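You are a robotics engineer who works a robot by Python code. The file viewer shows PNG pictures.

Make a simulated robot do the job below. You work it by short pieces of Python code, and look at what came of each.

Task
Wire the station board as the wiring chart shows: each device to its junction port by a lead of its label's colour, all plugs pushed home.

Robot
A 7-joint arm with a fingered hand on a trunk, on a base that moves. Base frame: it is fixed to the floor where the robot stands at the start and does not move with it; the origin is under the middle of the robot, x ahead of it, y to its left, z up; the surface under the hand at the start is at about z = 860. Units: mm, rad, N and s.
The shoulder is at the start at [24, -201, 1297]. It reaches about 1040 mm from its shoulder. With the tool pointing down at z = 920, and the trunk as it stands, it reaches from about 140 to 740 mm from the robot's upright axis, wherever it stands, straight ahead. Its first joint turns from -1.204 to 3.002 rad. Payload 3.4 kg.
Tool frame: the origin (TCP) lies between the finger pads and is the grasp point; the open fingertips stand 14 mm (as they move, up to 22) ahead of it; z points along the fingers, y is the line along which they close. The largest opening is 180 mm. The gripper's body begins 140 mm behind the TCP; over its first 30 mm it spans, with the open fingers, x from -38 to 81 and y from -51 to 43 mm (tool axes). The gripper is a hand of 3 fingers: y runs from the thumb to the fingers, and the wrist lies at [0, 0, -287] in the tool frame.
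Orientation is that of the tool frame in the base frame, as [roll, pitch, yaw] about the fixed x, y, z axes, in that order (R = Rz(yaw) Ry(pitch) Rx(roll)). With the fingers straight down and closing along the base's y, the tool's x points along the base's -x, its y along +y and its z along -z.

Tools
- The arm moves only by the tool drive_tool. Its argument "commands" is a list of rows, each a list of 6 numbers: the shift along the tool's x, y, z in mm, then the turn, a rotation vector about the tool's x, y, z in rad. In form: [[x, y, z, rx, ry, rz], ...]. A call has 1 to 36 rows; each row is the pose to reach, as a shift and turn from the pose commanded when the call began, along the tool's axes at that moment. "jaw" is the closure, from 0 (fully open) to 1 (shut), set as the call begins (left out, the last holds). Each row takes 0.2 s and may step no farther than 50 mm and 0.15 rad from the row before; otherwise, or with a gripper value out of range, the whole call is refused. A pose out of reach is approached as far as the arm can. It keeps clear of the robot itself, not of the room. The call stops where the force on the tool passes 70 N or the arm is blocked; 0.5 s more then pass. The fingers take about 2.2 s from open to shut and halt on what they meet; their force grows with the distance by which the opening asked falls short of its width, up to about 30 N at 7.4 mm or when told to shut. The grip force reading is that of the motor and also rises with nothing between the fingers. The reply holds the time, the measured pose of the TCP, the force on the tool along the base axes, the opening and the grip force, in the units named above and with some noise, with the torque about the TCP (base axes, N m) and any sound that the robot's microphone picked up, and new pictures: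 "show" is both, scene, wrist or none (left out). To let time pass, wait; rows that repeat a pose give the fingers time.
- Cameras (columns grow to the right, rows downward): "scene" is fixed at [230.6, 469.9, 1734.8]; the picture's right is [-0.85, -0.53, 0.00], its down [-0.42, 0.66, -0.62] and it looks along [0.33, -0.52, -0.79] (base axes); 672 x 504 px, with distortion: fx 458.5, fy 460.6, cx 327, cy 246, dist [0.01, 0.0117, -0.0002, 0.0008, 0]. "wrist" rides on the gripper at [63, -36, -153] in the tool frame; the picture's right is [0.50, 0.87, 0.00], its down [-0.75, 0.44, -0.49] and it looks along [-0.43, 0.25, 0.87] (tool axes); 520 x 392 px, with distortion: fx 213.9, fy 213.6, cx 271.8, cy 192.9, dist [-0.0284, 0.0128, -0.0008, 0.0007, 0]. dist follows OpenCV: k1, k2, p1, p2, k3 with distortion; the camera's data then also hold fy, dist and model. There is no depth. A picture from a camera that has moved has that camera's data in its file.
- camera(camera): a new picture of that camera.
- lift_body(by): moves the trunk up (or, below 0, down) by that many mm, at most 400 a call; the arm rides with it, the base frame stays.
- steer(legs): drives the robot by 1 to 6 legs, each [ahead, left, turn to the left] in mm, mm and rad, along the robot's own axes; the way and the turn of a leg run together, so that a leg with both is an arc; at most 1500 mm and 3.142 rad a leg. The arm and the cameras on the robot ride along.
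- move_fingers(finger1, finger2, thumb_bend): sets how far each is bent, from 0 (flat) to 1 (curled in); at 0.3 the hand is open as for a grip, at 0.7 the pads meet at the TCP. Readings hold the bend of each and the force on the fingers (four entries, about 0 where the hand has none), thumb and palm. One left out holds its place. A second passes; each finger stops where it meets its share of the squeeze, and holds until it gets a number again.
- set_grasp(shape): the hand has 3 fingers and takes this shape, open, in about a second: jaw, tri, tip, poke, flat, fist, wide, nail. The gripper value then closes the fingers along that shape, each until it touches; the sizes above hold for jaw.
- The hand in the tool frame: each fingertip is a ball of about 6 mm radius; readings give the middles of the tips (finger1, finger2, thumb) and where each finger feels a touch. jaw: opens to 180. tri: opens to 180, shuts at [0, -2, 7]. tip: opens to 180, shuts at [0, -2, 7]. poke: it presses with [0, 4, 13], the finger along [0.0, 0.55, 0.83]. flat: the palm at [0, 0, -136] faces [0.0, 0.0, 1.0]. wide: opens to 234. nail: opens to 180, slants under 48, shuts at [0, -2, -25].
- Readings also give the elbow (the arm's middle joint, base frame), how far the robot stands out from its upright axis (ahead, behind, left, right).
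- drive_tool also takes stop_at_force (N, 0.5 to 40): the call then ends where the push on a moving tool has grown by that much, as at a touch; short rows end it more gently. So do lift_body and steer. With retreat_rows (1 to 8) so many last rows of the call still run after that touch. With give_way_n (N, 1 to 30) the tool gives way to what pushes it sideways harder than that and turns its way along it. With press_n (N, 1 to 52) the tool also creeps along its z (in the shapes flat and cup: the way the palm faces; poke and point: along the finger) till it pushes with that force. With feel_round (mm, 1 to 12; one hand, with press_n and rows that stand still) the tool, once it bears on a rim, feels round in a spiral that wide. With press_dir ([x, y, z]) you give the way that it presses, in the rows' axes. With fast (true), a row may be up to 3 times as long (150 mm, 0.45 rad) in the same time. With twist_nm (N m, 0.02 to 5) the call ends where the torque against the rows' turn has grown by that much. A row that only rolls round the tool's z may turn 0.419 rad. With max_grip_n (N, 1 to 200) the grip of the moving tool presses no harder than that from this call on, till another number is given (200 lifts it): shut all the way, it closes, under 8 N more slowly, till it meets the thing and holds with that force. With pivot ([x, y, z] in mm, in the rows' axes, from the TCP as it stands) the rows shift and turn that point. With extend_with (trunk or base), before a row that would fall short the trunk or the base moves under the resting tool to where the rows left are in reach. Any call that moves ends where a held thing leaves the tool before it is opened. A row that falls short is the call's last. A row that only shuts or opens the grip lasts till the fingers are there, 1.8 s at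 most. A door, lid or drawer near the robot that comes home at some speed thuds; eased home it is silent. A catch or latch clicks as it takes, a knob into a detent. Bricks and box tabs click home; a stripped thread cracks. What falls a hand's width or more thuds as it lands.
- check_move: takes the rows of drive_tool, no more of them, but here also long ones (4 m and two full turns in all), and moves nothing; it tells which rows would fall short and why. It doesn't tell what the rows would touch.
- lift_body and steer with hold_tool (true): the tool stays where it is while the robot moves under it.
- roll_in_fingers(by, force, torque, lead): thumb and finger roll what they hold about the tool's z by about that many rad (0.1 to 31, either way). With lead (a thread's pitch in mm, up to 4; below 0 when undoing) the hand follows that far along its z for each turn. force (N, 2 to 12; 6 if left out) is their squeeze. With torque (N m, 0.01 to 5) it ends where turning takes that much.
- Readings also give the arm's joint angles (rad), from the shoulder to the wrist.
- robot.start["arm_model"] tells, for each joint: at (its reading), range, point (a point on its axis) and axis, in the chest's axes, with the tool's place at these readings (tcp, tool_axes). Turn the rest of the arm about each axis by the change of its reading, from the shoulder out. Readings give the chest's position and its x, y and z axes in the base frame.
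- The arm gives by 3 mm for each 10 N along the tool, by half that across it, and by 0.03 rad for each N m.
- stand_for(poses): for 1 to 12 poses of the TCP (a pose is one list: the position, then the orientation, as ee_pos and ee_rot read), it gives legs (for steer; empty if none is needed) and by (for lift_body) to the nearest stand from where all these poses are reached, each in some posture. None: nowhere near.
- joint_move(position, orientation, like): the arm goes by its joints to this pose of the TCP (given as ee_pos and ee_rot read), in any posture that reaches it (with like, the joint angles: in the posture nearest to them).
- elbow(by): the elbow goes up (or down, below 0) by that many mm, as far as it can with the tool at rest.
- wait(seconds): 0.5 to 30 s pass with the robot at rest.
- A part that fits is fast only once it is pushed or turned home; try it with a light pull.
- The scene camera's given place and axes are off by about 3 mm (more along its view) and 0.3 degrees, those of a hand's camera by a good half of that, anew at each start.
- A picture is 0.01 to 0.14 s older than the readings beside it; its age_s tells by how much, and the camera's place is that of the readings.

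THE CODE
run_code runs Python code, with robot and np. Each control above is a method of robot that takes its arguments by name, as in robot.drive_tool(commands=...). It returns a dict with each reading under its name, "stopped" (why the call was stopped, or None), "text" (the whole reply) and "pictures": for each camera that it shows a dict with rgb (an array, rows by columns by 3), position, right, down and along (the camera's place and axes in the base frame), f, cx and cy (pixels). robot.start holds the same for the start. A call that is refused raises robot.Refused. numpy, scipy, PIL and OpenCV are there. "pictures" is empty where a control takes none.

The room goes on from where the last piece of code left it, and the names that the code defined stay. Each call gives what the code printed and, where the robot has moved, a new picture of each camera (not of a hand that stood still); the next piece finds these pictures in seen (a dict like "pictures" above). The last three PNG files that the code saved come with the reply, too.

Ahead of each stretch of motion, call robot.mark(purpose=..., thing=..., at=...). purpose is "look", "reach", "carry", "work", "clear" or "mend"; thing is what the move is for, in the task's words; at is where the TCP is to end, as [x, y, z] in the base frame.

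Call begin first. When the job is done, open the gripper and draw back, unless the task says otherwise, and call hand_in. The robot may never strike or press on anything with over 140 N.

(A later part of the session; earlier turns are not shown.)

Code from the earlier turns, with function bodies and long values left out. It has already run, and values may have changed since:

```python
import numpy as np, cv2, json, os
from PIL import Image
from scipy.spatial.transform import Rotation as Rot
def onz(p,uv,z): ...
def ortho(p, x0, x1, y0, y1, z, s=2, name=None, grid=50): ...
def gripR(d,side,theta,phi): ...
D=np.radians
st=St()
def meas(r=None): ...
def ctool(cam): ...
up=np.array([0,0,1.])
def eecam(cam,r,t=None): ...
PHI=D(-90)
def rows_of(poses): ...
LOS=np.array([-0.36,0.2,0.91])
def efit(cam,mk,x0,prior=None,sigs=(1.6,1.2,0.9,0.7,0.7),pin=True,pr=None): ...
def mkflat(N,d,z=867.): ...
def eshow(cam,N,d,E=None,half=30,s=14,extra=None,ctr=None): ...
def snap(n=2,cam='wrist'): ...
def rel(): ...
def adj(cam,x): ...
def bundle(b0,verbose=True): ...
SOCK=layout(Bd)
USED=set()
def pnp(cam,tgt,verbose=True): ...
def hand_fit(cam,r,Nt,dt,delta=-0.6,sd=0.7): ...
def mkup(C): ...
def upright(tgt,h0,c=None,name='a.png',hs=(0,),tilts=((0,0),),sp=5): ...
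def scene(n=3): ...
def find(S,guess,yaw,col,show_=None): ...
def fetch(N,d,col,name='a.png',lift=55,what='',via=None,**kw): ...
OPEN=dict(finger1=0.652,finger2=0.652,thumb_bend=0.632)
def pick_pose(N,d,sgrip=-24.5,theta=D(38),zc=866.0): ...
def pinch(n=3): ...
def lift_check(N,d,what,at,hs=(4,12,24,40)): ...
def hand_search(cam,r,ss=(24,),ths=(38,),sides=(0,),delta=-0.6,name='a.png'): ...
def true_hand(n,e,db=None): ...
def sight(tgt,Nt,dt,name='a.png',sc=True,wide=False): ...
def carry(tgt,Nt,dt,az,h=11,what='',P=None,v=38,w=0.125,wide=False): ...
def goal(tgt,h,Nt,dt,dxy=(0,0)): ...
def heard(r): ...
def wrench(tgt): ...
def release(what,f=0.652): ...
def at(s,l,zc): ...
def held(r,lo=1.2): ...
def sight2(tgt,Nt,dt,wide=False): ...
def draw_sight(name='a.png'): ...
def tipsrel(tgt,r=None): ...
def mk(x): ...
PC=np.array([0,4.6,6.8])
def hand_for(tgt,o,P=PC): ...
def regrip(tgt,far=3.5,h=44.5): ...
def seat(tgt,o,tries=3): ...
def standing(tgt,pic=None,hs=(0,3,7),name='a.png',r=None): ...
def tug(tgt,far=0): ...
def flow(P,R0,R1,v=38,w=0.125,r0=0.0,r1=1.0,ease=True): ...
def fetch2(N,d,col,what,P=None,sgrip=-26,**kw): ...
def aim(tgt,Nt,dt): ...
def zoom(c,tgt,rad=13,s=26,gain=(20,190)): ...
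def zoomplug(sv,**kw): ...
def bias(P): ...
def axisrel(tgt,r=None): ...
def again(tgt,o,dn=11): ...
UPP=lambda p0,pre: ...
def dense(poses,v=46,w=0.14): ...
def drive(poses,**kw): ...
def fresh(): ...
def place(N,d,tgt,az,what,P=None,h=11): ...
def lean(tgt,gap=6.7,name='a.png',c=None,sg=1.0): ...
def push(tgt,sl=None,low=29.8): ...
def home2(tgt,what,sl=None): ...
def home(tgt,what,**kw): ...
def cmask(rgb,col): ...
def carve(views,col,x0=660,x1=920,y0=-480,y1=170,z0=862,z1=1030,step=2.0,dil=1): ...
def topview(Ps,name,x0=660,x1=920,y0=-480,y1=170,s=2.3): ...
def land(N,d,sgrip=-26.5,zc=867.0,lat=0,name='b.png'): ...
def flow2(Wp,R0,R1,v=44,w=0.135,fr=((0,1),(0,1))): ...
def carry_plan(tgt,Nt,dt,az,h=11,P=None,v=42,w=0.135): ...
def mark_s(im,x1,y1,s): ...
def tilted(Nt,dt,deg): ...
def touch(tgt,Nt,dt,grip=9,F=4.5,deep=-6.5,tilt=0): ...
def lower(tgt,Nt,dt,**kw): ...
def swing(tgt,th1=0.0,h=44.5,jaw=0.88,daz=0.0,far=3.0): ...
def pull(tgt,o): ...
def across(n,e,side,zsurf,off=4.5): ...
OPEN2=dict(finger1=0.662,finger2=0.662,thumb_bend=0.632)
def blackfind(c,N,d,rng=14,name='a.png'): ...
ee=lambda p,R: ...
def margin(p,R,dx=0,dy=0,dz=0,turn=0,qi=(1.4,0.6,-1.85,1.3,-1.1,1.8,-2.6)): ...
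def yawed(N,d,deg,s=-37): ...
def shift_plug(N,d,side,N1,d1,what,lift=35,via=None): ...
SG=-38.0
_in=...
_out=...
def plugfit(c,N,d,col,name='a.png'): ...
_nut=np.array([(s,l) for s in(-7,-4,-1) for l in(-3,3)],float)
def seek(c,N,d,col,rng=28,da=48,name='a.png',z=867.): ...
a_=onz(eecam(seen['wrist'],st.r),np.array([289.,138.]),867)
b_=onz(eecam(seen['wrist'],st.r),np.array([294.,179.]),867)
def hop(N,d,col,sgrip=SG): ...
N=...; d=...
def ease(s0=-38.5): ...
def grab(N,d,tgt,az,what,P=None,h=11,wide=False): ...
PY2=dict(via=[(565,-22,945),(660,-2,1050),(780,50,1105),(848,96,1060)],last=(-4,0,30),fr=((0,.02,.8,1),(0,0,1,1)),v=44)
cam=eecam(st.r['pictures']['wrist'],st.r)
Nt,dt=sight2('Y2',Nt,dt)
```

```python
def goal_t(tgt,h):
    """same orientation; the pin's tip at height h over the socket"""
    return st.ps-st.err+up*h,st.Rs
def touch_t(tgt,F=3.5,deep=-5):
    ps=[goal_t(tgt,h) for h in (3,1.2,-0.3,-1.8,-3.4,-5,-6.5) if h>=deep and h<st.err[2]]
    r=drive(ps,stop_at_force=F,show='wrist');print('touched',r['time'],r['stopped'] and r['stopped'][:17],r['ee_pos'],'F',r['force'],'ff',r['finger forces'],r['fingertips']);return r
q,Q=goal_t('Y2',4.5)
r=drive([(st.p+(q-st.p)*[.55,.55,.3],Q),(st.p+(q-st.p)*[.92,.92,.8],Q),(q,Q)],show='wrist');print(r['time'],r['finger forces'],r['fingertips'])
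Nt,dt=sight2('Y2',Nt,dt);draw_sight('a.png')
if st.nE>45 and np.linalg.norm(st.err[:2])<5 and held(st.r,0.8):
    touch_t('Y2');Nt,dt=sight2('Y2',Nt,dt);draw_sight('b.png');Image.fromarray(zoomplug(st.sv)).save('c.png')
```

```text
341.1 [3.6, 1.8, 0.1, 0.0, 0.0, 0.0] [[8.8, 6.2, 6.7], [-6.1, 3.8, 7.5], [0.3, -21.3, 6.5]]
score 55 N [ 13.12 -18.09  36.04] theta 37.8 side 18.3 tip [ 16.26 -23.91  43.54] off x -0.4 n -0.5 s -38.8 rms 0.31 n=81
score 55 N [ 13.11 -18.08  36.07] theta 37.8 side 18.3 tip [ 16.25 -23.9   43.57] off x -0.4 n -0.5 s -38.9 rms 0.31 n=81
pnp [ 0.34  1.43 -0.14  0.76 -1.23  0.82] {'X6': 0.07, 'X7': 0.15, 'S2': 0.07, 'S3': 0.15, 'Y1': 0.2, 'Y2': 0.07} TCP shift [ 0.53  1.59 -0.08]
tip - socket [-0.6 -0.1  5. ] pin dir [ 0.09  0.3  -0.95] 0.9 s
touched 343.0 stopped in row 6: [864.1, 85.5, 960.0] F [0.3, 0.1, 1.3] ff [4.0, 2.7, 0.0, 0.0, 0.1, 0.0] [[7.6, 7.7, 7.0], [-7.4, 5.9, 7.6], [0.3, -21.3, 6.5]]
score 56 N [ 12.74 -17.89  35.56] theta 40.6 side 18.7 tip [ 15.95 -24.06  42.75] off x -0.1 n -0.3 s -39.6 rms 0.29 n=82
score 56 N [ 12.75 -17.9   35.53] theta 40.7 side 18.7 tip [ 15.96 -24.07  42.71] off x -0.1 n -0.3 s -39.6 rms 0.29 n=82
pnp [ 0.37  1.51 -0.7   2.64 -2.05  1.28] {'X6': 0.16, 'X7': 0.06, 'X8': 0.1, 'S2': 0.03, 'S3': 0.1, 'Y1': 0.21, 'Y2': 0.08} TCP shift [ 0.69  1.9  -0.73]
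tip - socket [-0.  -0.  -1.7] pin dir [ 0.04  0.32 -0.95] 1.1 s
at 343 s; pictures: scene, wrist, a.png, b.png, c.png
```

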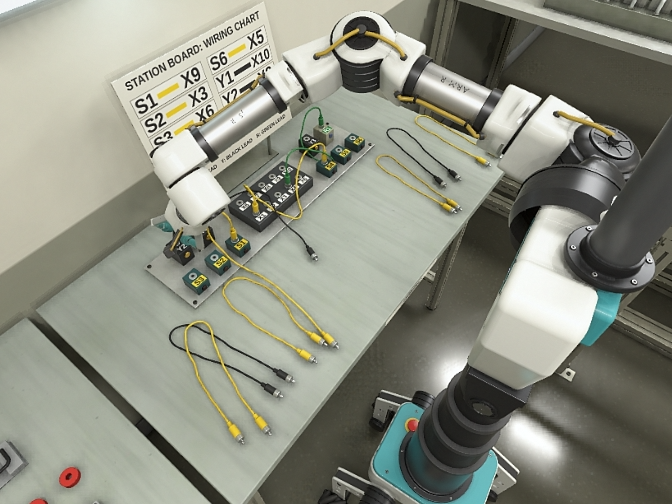

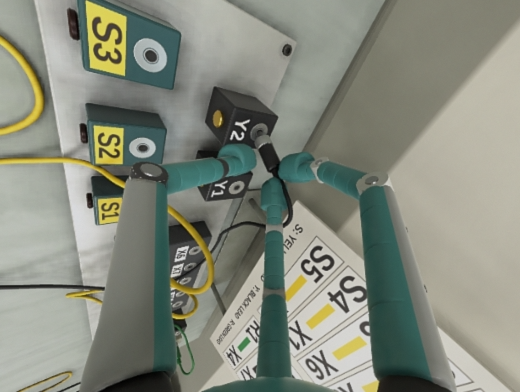

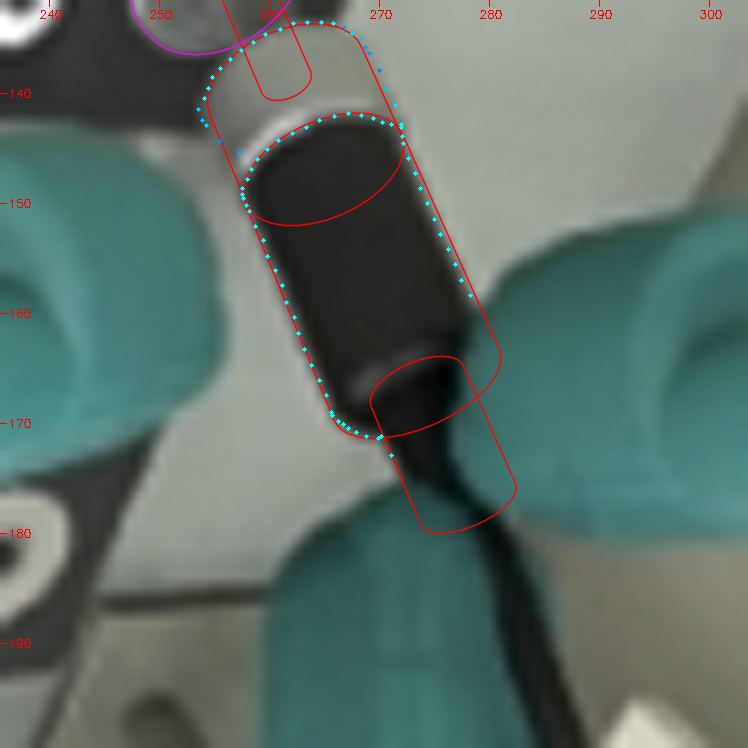

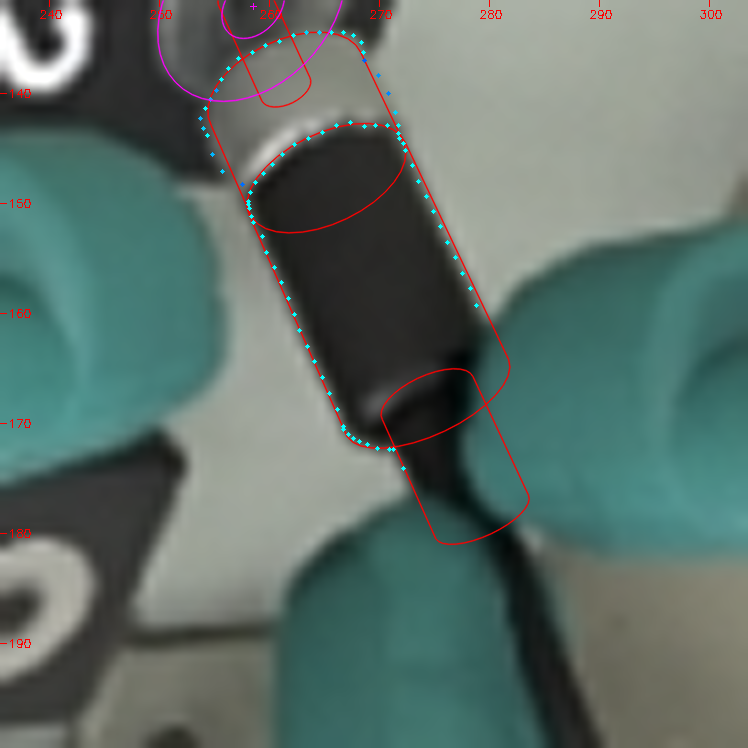

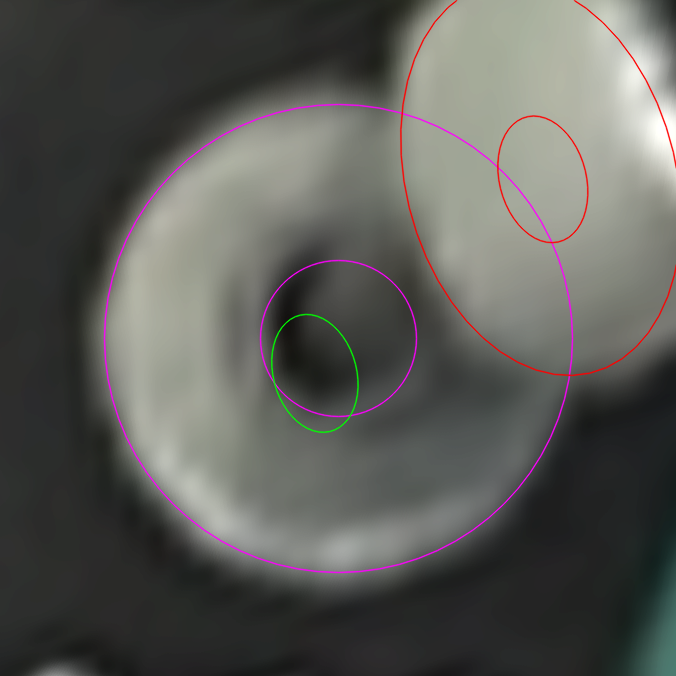

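```python
def sleeve_off(tgt):
    """where the held plug's sleeve stands from the socket (toward hand, left, up), by the last sighting"""
    c,p,R,n,e,n2,E,_,r=st.sv;hd=np.array([-np.cos(st.az),np.sin(st.az),0]);B=np.array([hd,np.cross(up,-hd),up]).T
    return (p+R@(n2-e*37)-SOCK[tgt])@B
o=sleeve_off('Y2');print(o);tipsrel('Y2')
hd=np.array([-np.cos(st.az),np.sin(st.az),0]);lf=np.cross(up,-hd);p0,R0=st.p.copy(),st.R.copy();cor=-hd*o[0]-lf*o[1]
robot.mark(purpose='work',thing='press the black plug home in Y2',at=[float(v) for v in p0+cor-up*16])
r=drive([(p0-up*2.5+hd*0.8+cor*0.08,R0),(p0-up*3.2+hd*1.4+cor*0.35,R0),(p0-up*3.2+hd*1.8+cor*0.7,R0),(p0-up*3.8+hd*2.2+cor*0.95,R0),(p0-up*4.5+hd*2.4+cor,R0)],show='wrist');o=tipsrel('Y2');print(r['fingertips'],r.get('touch'))
g,sl=standing('Y2',hs=(7,))
```

```text
[ -1.87 -14.89  42.87]
   pinch rel socket (toward hand, left, up) [ -2.5 -15.9  45.6] half width 7.5 F [0.3, 0.1, 1.3] ff [4.0, 2.7] 0.1 []
   pinch rel socket (toward hand, left, up) [ 0.7 -3.6 44.2] half width 5.8 F [-1.4, -0.5, 2.1] ff [3.1, 4.8] 0.1 []
[[4.8, 7.9, 5.8], [-6.9, 7.9, 8.3], [0.3, -21.3, 6.5]] [[2.3, 10.0, 8.6], [-5.8, 8.7, 12.9], None]
pnp [ 1.15  2.15 -1.29  7.14 -1.9   0.39] {'S3': 0.05, 'Y1': 0.12, 'Y2': 0.15} TCP shift [ 1.37  2.89 -1.75]
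score 45 gap 6.4 rms 0.24 sleeve (toward hand, left, up) [-6.1 -3.9 41.8]
at 345 s; pictures: scene, wrist, a.png
```

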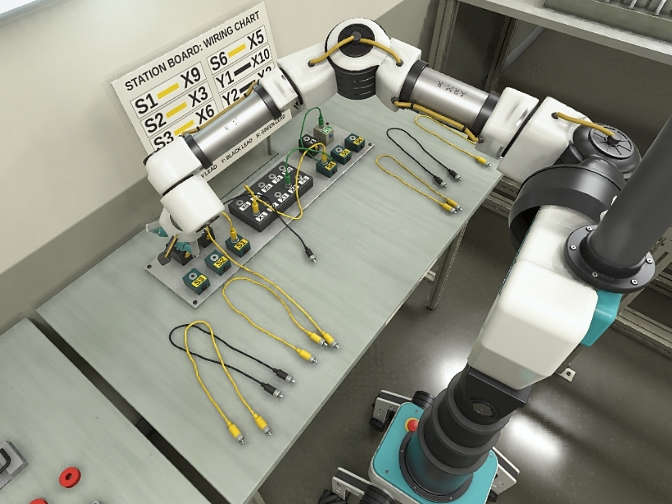

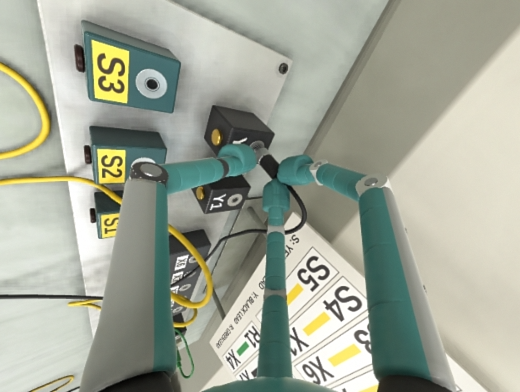

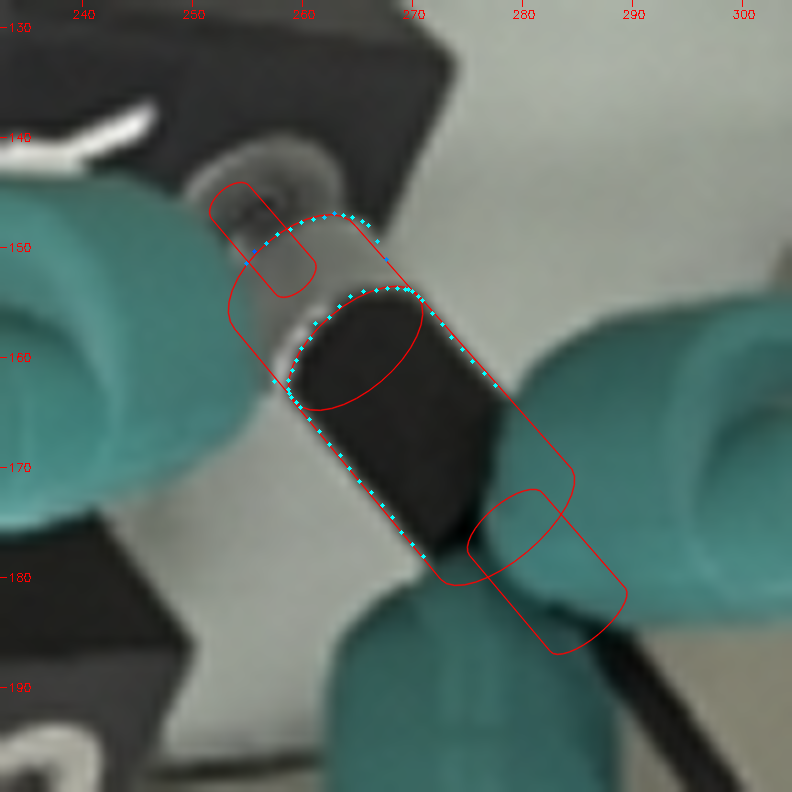

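```python
p0,R0=st.p.copy(),st.R.copy();cor=-hd*sl[0]-lf*sl[1]
r=drive([(p0-up*2.0+hd*1.2,R0),(p0-up*3.8+hd*2.2+cor*0.2,R0),(p0-up*4.2+hd*2.4+cor*0.55,R0),(p0-up*4.4+hd*2.4+cor*0.85,R0),(p0-up*4.6+hd*2.4+cor,R0)],show='wrist');o=tipsrel('Y2');print(r['fingertips'],r.get('touch'))
g,sl=standing('Y2',hs=(6,))
```

```text
pinch rel socket (toward hand, left, up) [ 6.7  1.8 41.9] half width 6.2 F [-0.7, -0.4, 6.4] ff [3.4, 7.8] 0.0 []
[[5.4, 10.7, 6.9], [-6.9, 10.0, 6.9], [0.3, -21.3, 6.5]] [[2.2, 13.6, 10.0], [-6.7, 10.6, 13.9], None]
pnp [ 0.23  2.06 -0.97  0.57 -0.58  0.09] {'X8': 0.06, 'S3': 0.05, 'Y1': 0.08, 'Y2': 0.07} TCP shift [ 0.29  2.13 -0.97]
score 40 gap 4.4 rms 0.32 sleeve (toward hand, left, up) [-1.2  0.8 40.4]
at 347 s; pictures: scene, wrist, a.png
```

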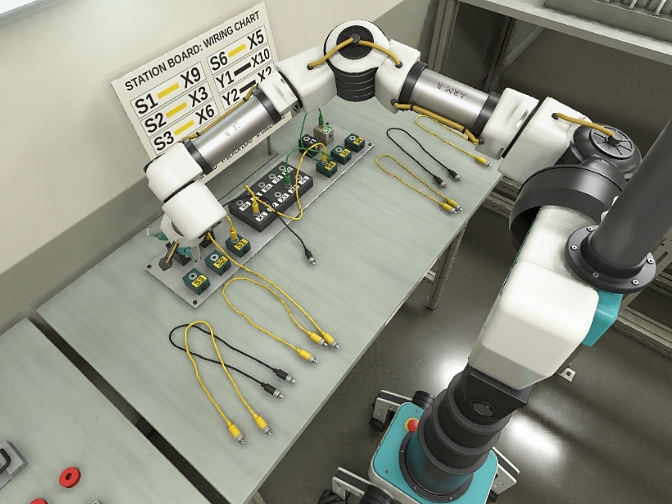

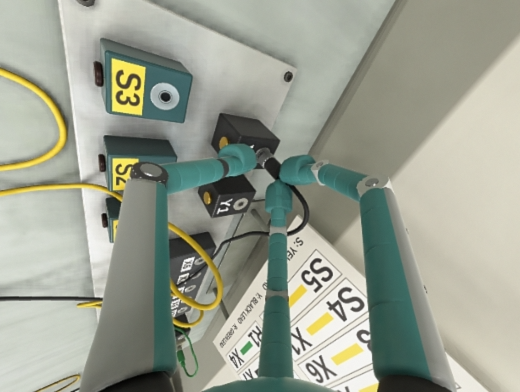

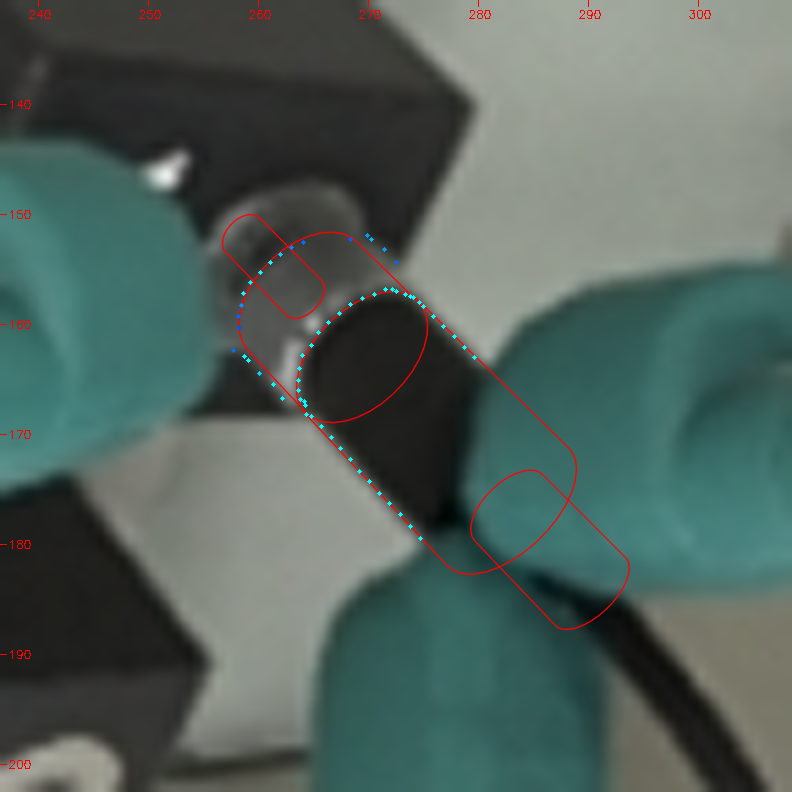

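```python
p0,R0=st.p.copy(),st.R.copy();cor=-hd*sl[0]*0.6-lf*sl[1]
r=drive([(p0-up*3+hd*1.4+cor*0.6,R0),(p0-up*6+hd*2.7+cor,R0),(p0-up*8.5+hd*3.5+cor,R0),(p0-up*10+hd*3.9+cor,R0)],show='wrist');o=tipsrel('Y2');print(r['fingertips'],r.get('touch'))
g,sl=standing('Y2',hs=(0,4))
```

```text
pinch rel socket (toward hand, left, up) [ 9.7 -0.2 37.9] half width 7.5 F [0.0, -1.0, 10.0] ff [4.7, 7.1] 0.1 []
[[3.9, 14.1, 5.5], [-11.1, 14.3, 8.1], [0.3, -21.3, 6.5]] [[2.6, 15.8, 13.0], [-8.7, 16.5, 14.9], None]
pnp [ 0.01  0.73 -0.91  1.55 -0.34  3.5 ] {'X6': 0.05, 'X7': 0.1, 'X8': 0.14, 'S3': 0.03, 'Y1': 0.14, 'Y2': 0.11} TCP shift [ 0.37  1.24 -1.02]
score 47 gap -3.3 rms 0.32 sleeve (toward hand, left, up) [-6.9 -4.2 31.6]
at 349 s; pictures: scene, wrist, a.png
```

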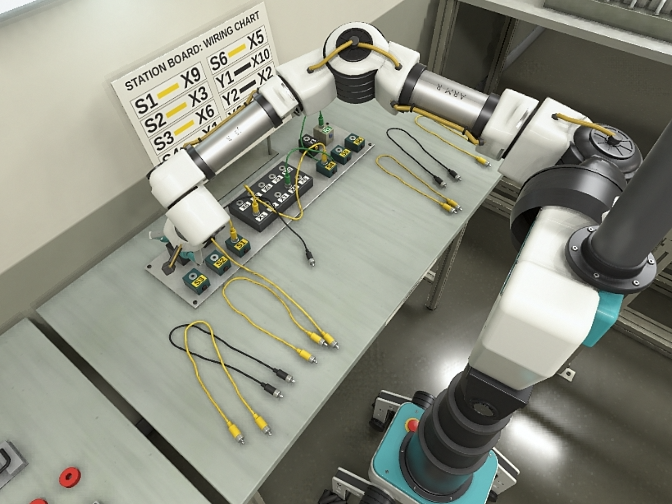

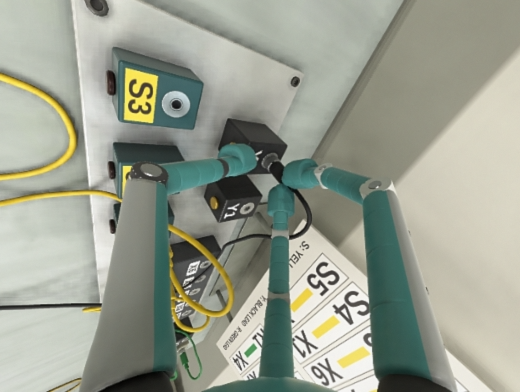

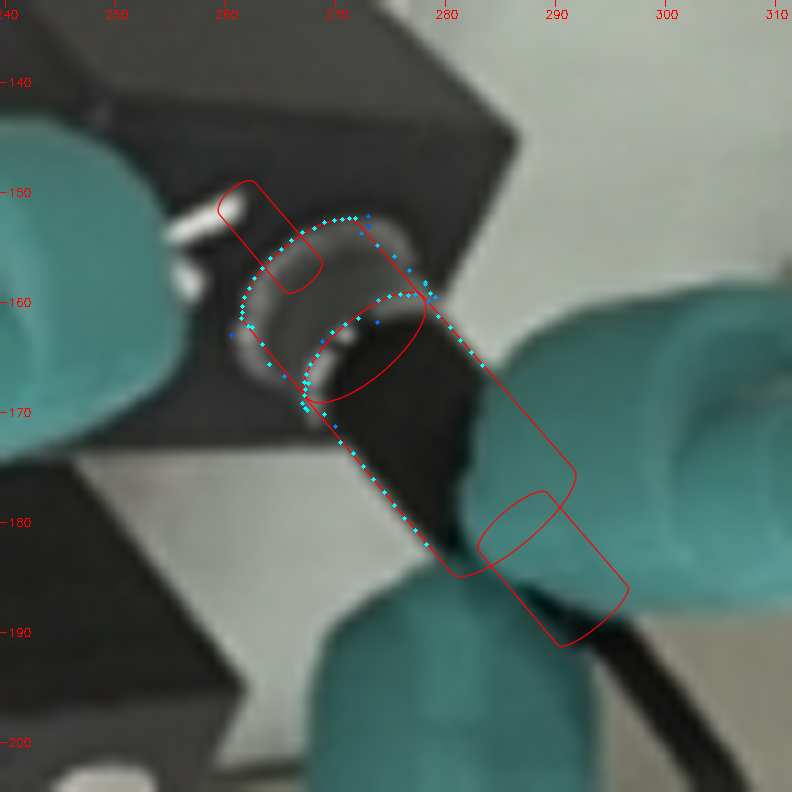

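```python
def swing(tgt,th1=0.0,h=44.5,jaw=0.88,daz=0.0,far=3.0,still=True):
    """open, rise to the sleeve and turn the hand upright about the standing plug"""
    p,R=meas();M=SOCK[tgt];az=st.az+daz;hd=np.array([-np.cos(az),np.sin(az),0]);F=max(st.r['force'][2],0)
    R1=gripR(-up,hd,th1,PHI);rv=Rot.from_matrix(R.T@R1).as_rotvec()
    P0=bias(np.array([0,7,7.5]));P1=bias(np.array([0,0,7.]));C0=p+st.dp+R@P0;C1=M+up*h-hd*far
    ps=[(st.p,st.R)] if still else [];n=int(np.ceil(np.linalg.norm(rv)/0.14));fs=np.cumsum([0.5]+[1]*(n-1)+[0.45,0.1]);fs/=fs[-1]
    for f in fs:
        Rf=R@Rot.from_rotvec(rv*f).as_matrix();C=C0+(C1-C0)*np.minimum(1,f*np.array([1.3,1.3,1.3 if still else 4]));pf=C-Rf@(P0+(P1-P0)*f)-st.dp
        ps.append((st.p+pf-p+up*F*0.22*min(1,4*f),Rf@R.T@st.R))
    t=robot.check_move(commands=rows_of(ps+[(ps[-1][0]-up*18,ps[-1][1])]))['text']
    if 'every row is in reach' not in t: print(t);return None
    robot.mark(purpose='work',thing='press the plug home in '+tgt,at=[float(v) for v in ps[-1][0]-up*10])
    r=drive(ps,jaw=jaw,max_grip_n=12,show='wrist');print('swung',r['time'],r['stopped'],r['ee_pos'],'F',r['force'],'ff',r['finger forces'],'q',r['joint angles'],heard(r));st.az=az
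    cam=eecam(r['pictures']['wrist'],r);c,o,EE=pnp(cam,tgt);st.cam=c;st.nring=len(o)
    if len(o)>=2: st.dp=ctool(c)[0]-meas()[0]
    p,R=meas();print('hand axis rel socket',(p+st.dp+R@P1-M).round(1));return r
r=swing('Y2',th1=D(10),h=42,far=0,still=False)
if r is not None: sc,sl=lean('Y2',gap=3.5,sg=2)
```

```text
swung 350.4 None [877.2, 98.6, 959.3] F [0.5, -0.2, 0.1] ff [0.0, 0.1, 0.0, 0.1, 0.1, 0.0] q [1.632, 0.012, -1.789, 0.661, -1.506, 1.37, -2.229] ['heard: snap']
pnp [-0.28  2.31 -0.87  1.38  0.84  1.13] {'X6': 0.08, 'X7': 0.1, 'X8': 0.04, 'S2': 0.07, 'S3': 0.06, 'Y1': 0.08} TCP shift [-0.31  2.56 -1.01]
hand axis rel socket [ 1.   0.1 38.6]
score 54 gap 2.1 rms 0.32 sleeve rel socket [ 4.4 -3.6 38.7] others [('52', [4.4, -3.5]), ('47', [5.4, -5.6]), ('34', [3.3, -2.2]), ('33', [2.8, -1.6])]
at 350 s; pictures: scene, wrist, a.png
```

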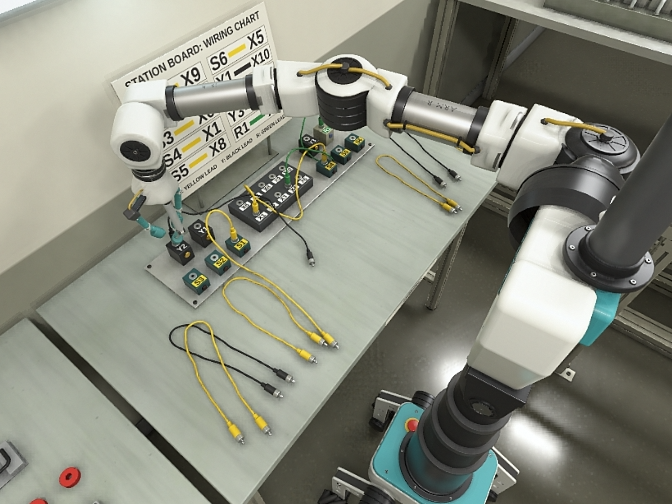

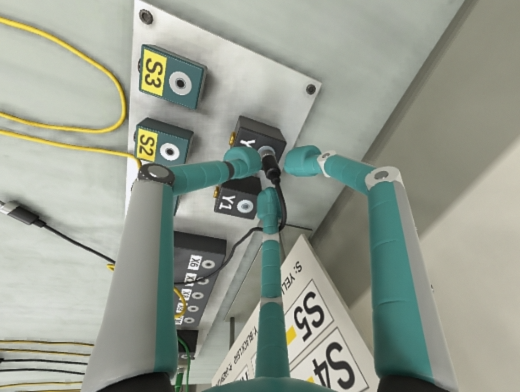

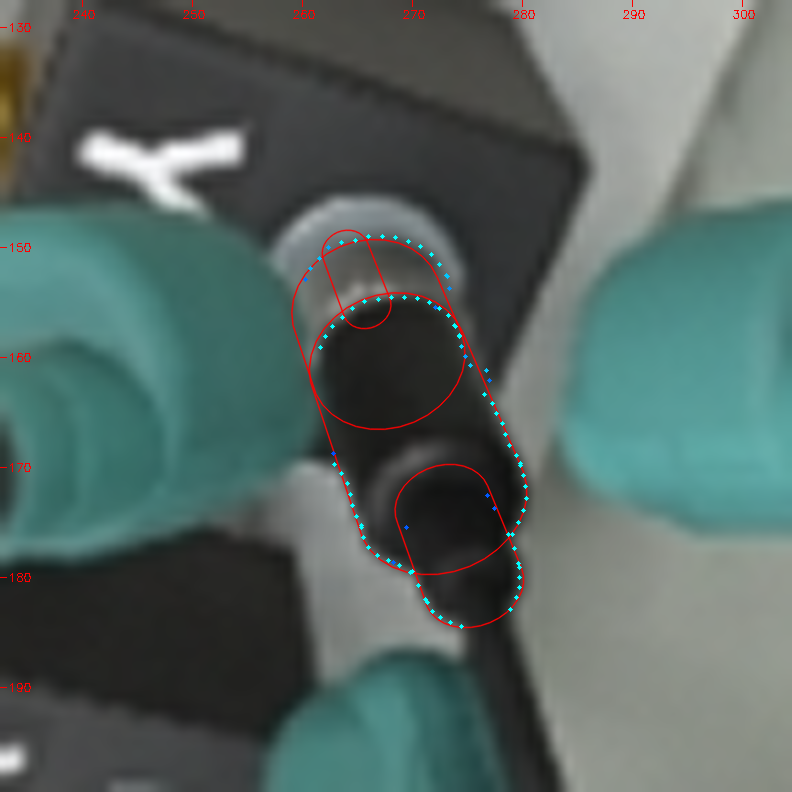

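```python
o=push('Y2',sl,low=29.5);print(st.r['fingertips'])
o2=pull('Y2',o)
release('black plug in Y2',0.662);fresh();st.cam=pnp(eecam(st.r['pictures']['wrist'],st.r),'Y2')[0];lean('Y2',gap=0,sg=3,name='b.png')
S=scene(1);ortho(S,380,960,-330,200,866,s=1.8,name='c.png',grid=50);0
```

```text
tips centre rel socket [-2.5 -0.5 36. ] radius 7.2 F [-1.2, -1.4, 13.2] ff [12.6, 10.8] 14.1 [] None
[[6.0, 6.5, 7.1], [-4.7, 2.2, 6.0], [-0.3, -7.3, 5.9]]
   tips centre rel socket [ 0.3 -0.3 38.2] radius 7.3 F [-1.1, -1.0, -6.6] ff [10.5, 8.9] 11.5 [] None
open [[12.7, 8.0, 8.5], [-13.2, 8.1, 7.5], [-0.2, -20.9, 7.0]] [0.0, 0.0, 0.0, 0.0, 0.0, 0.1]
pnp [ 1.09  2.03 -0.74  2.38 -1.76  1.65] {'X6': 0.11, 'X7': 0.09, 'X8': 0.03, 'S2': 0.08, 'S3': 0.1, 'Y1': 0.05, 'Y2': 0.06} TCP shift [ 1.47  2.45 -0.85]
score 58 gap -0.6 rms 0.35 sleeve rel socket [ 2.5 -0.7 36.4] others [('56', [2.3, -0.6]), ('53', [3.1, -1.6]), ('51', [2.1, -0.2]), ('48', [2.1, -0.3])]
at 356 s; pictures: scene, wrist, b.png, c.png
```

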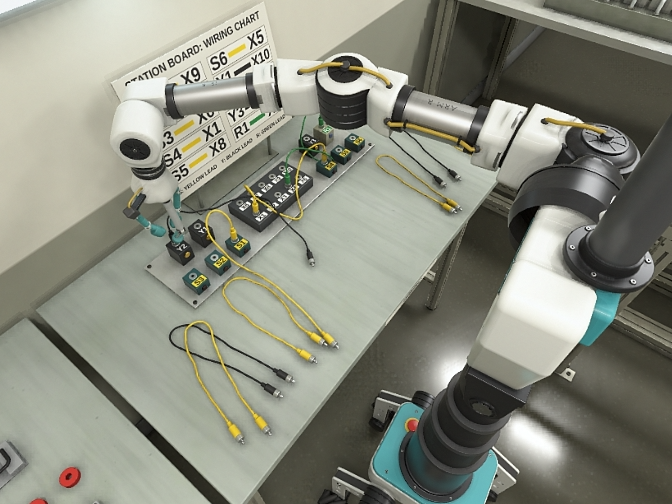

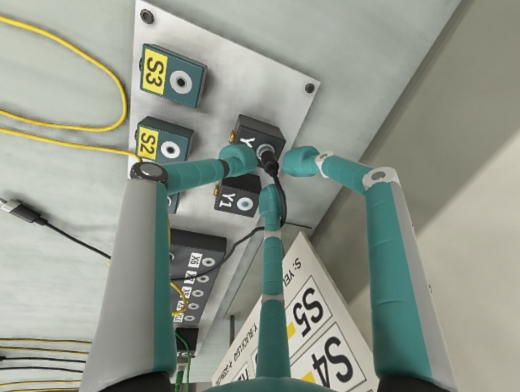

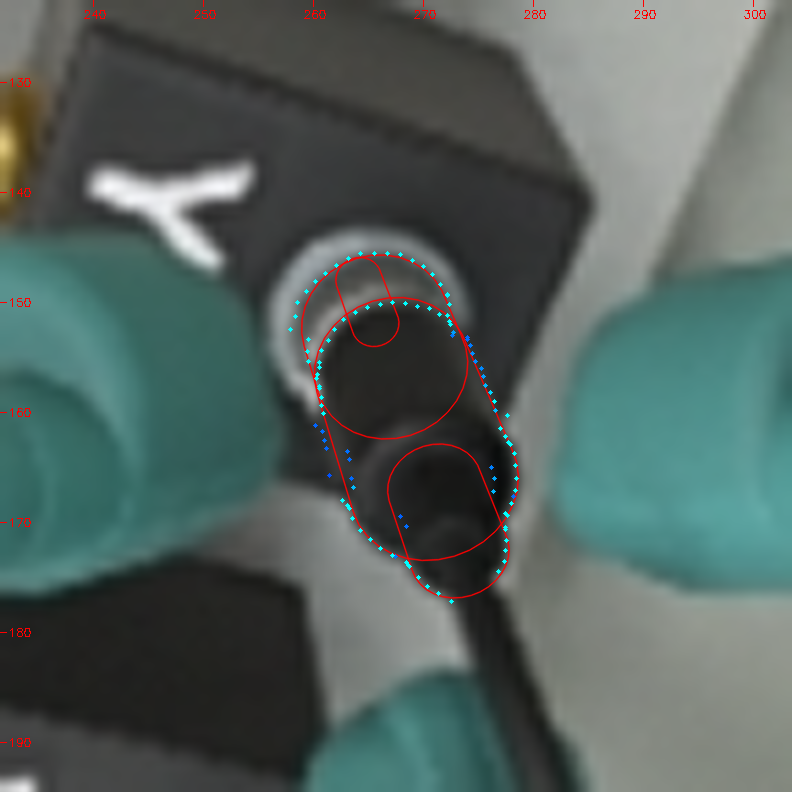

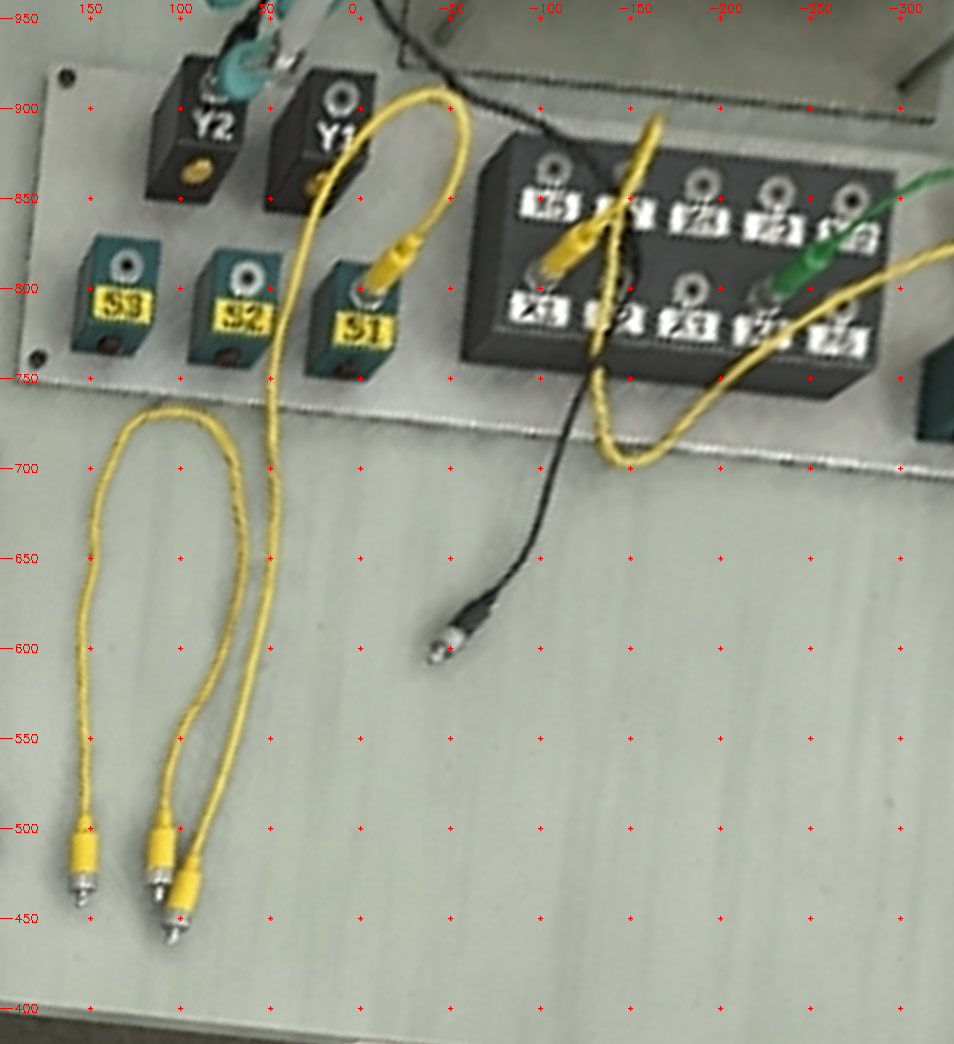

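```python
USED.add('Y2')
N,d=seek(S,np.array([600,-47,867.]),-np.array([np.cos(D(-42)),np.sin(D(-42)),0]),'k',name='c.png')
def go(N,d,col,what,P=UPP,zc=867.2,lat=0):
    N0=N;N,d=fetch2(N,d,col,what,P=P,sgrip=SG)
    if N is None or st.rms>0.45 or st.nE<70:return N,d,False
    if np.linalg.norm(N-N0)>7:
        N1=N;N,d=seek(snap(1),N,d,col,rng=14,da=20)
        if np.linalg.norm(N-N1)>2.0 or np.linalg.norm(N-N0)>16 or st.nE<70:print('MOVING');return N,d,False
    N,d=land(N,d,sgrip=SG-0.5,zc=zc,lat=lat);return N,d,True
N,d,ok=go(N,d,'k','second black plug for X2')
```

```text
plug [598.9 -44.7 867. ] yaw -42.3 match 34 rms 0.30 n=144 moved [-1.1  2.3]
t 359.1 stop None pos [647.3, -74.9, 901.1] rot [-2.237, 0.001, 0.831] F [-0.2, -0.2, 0.3] M [-0.02, 0.0, 0.01] open 17.7 gf 0.0 
   ff [0.0, 0.1, 0.0, 0.0, 0.0, 0.0] tips [[12.7, 8.0, 8.5], [-13.2, 8.1, 7.5], [-0.6, -22.7, 6.8]] bend [0.66, 0.66, 0.63] q [1.244, 0.637, -1.595, 0.956, -0.901, 1.705, -2.15]
   extra {"joints allow a turn about the tool's z of": [5.411, -0.873]}
plug [583.9 -55.  867. ] yaw -42.2 match 20 rms 0.25 n=60 moved [-15.  -10.3]
at 359 s; pictures: scene, wrist, c.png, a.png
```

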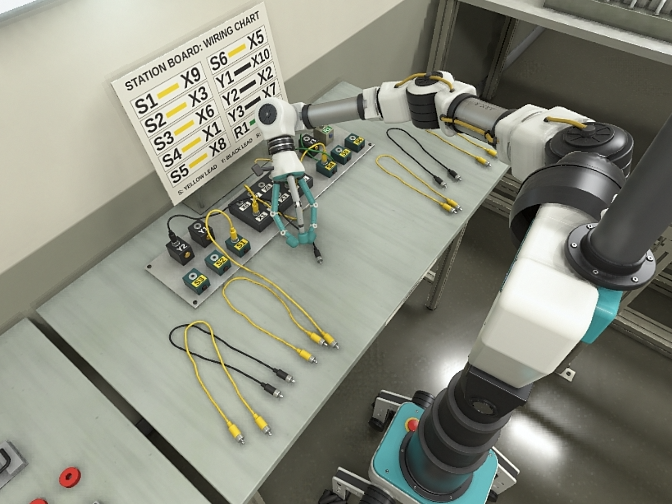

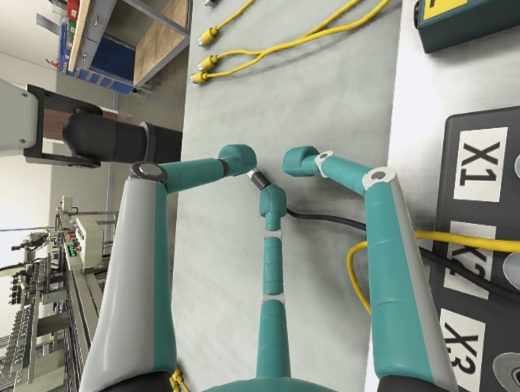

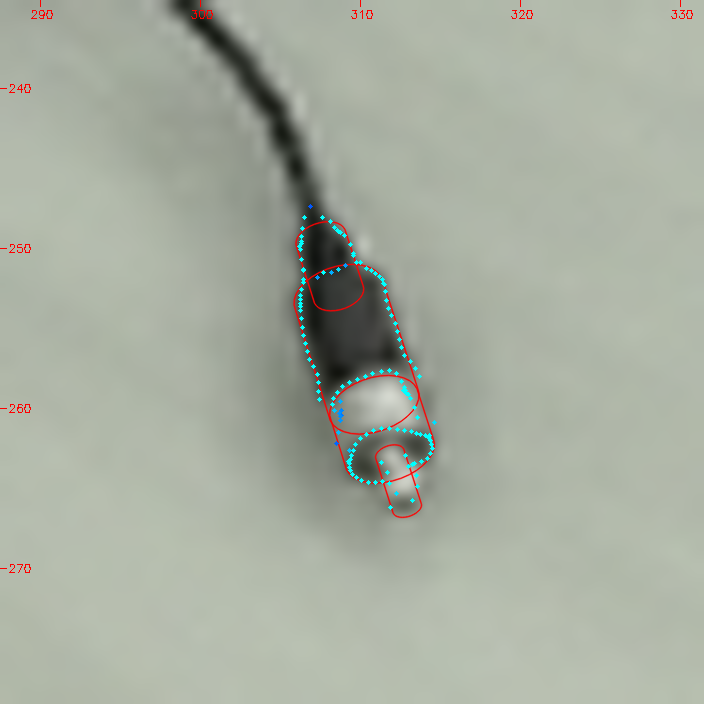

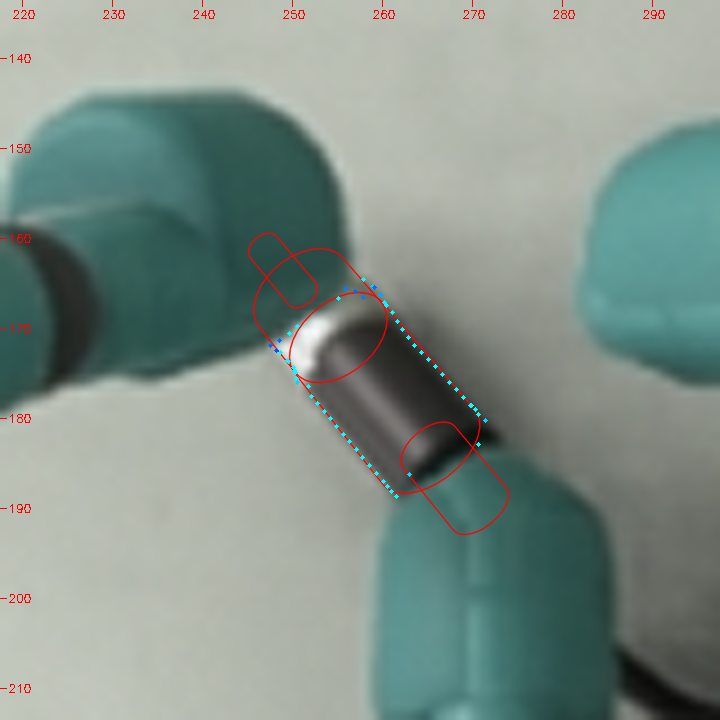

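```python
import inspect
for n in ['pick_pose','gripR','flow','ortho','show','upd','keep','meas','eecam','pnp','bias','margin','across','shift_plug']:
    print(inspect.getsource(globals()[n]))
print(UPP,OPEN,OPEN2,SG,PC,PHI,LOS)
S=scene(3);W=snap(2)
Image.fromarray(S['rgb'].astype(np.uint8)).resize((1344,1008),Image.LANCZOS).save('s.png')
Image.fromarray(W['rgb'].astype(np.uint8)).resize((1040,784),Image.LANCZOS).save('w.png')
```

```text
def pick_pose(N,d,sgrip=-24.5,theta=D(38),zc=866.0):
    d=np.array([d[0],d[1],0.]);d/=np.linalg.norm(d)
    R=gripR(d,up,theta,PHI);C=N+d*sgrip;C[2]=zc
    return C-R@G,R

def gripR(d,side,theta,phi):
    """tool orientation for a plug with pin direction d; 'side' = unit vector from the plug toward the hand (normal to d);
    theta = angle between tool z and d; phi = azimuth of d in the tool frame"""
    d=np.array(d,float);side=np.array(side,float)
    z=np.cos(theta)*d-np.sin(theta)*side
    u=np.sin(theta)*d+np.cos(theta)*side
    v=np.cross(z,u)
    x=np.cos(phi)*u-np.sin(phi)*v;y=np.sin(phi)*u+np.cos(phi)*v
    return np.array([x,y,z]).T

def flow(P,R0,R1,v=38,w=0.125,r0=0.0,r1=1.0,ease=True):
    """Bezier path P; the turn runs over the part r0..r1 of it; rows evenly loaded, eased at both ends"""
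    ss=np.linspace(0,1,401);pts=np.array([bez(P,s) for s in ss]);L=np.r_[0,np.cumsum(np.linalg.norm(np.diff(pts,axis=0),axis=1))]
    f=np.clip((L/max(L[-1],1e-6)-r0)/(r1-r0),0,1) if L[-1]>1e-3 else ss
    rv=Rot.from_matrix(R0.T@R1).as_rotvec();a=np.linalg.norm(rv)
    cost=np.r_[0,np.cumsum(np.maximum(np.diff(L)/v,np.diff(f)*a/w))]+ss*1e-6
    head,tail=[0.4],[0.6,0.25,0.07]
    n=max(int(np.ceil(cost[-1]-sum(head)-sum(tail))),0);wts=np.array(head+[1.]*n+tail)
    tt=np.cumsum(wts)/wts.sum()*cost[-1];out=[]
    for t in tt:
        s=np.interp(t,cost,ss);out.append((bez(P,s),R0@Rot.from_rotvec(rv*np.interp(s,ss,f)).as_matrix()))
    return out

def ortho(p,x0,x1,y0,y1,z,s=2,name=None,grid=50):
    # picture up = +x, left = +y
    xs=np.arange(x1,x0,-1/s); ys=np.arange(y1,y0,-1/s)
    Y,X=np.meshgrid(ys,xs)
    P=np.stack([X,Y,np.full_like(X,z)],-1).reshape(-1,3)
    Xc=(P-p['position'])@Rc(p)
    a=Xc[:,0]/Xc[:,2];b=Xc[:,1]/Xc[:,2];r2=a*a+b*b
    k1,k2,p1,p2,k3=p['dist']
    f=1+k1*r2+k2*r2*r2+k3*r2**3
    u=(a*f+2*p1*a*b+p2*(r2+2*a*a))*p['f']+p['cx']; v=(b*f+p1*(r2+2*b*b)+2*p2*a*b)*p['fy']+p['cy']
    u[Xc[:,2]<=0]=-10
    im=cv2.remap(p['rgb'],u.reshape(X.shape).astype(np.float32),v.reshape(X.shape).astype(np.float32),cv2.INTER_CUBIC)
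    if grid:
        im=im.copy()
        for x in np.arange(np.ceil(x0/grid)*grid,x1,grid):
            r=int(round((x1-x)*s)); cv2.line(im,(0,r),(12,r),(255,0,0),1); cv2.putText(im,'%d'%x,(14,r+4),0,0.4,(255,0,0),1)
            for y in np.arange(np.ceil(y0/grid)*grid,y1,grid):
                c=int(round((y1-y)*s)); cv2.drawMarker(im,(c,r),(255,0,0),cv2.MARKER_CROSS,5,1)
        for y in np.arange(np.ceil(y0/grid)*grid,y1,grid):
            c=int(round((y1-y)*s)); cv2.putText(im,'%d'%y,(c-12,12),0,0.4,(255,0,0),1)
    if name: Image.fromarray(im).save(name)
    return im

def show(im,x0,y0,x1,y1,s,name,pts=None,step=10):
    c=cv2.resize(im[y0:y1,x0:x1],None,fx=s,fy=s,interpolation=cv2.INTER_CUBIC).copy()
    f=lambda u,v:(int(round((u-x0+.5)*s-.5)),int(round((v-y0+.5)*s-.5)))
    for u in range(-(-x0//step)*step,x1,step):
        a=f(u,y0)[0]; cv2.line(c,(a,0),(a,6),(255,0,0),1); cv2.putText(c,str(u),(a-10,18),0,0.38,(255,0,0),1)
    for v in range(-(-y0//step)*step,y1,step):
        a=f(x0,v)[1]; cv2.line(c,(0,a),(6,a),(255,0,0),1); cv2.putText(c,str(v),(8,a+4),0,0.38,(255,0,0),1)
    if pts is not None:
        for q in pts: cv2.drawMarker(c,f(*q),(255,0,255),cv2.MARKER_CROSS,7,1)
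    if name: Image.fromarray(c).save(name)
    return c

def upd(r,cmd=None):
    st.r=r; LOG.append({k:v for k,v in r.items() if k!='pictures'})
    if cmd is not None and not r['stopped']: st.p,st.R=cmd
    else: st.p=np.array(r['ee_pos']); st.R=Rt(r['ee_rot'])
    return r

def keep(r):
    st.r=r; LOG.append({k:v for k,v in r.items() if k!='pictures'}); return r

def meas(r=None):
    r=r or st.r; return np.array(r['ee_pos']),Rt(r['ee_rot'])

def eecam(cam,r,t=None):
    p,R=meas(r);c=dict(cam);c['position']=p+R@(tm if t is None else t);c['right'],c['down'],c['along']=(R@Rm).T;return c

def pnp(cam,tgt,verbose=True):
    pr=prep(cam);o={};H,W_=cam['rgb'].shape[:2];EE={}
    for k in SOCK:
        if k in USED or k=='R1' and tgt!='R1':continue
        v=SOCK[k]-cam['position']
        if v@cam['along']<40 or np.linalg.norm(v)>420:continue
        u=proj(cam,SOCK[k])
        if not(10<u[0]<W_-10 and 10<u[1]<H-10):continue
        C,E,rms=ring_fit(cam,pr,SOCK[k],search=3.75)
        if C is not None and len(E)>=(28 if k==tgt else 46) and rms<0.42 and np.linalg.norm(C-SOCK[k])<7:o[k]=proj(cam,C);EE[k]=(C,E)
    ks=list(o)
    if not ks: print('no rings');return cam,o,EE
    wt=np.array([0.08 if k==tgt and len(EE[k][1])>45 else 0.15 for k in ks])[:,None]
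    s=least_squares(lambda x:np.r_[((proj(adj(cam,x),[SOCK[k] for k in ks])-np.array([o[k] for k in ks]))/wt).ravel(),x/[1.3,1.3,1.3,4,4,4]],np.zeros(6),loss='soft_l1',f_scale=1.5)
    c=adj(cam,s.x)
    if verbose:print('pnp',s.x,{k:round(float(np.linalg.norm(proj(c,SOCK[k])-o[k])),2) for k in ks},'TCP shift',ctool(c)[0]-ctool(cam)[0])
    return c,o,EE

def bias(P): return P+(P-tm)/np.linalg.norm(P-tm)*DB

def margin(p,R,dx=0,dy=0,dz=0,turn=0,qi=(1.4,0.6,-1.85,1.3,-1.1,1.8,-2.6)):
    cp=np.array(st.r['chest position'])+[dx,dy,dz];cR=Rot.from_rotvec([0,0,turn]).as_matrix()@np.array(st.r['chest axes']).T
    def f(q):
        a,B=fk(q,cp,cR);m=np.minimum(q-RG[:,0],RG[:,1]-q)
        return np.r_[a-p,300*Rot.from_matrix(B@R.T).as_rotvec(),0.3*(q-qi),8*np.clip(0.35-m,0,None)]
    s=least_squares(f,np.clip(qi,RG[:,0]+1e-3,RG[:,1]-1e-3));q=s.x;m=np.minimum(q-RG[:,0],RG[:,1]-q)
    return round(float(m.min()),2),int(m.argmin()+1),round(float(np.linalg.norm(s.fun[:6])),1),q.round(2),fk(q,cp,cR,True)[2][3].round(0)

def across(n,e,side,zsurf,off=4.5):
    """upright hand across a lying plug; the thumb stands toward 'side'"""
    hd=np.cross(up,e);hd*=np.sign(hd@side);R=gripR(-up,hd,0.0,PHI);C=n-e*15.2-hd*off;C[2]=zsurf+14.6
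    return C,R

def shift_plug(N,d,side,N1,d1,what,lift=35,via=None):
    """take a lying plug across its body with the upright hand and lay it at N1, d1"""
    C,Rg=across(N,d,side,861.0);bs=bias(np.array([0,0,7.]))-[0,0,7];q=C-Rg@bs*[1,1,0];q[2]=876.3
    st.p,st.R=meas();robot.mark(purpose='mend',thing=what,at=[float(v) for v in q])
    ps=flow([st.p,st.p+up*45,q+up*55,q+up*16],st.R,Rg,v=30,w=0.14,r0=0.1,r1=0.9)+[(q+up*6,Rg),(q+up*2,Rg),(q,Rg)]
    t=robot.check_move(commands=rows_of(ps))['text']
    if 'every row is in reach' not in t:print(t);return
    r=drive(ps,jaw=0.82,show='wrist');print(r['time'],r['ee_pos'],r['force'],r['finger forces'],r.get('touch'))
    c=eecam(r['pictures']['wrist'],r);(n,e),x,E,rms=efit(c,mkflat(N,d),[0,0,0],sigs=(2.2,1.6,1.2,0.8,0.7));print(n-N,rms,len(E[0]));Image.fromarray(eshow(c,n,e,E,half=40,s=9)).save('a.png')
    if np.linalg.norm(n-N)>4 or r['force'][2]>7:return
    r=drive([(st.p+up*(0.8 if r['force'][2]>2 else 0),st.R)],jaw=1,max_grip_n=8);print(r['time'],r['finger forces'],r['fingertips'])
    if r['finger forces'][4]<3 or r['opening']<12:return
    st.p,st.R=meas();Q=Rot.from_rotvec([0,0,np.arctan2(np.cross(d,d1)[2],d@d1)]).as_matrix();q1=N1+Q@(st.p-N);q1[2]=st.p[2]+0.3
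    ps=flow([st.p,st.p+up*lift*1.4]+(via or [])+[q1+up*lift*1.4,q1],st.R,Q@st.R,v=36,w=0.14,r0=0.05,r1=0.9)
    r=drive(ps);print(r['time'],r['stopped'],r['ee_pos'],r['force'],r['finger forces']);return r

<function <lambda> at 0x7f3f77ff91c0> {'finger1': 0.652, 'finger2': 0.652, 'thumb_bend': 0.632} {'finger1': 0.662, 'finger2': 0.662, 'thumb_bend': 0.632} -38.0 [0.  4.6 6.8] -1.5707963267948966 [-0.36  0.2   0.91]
at 363 s; pictures: s.png, w.png
```

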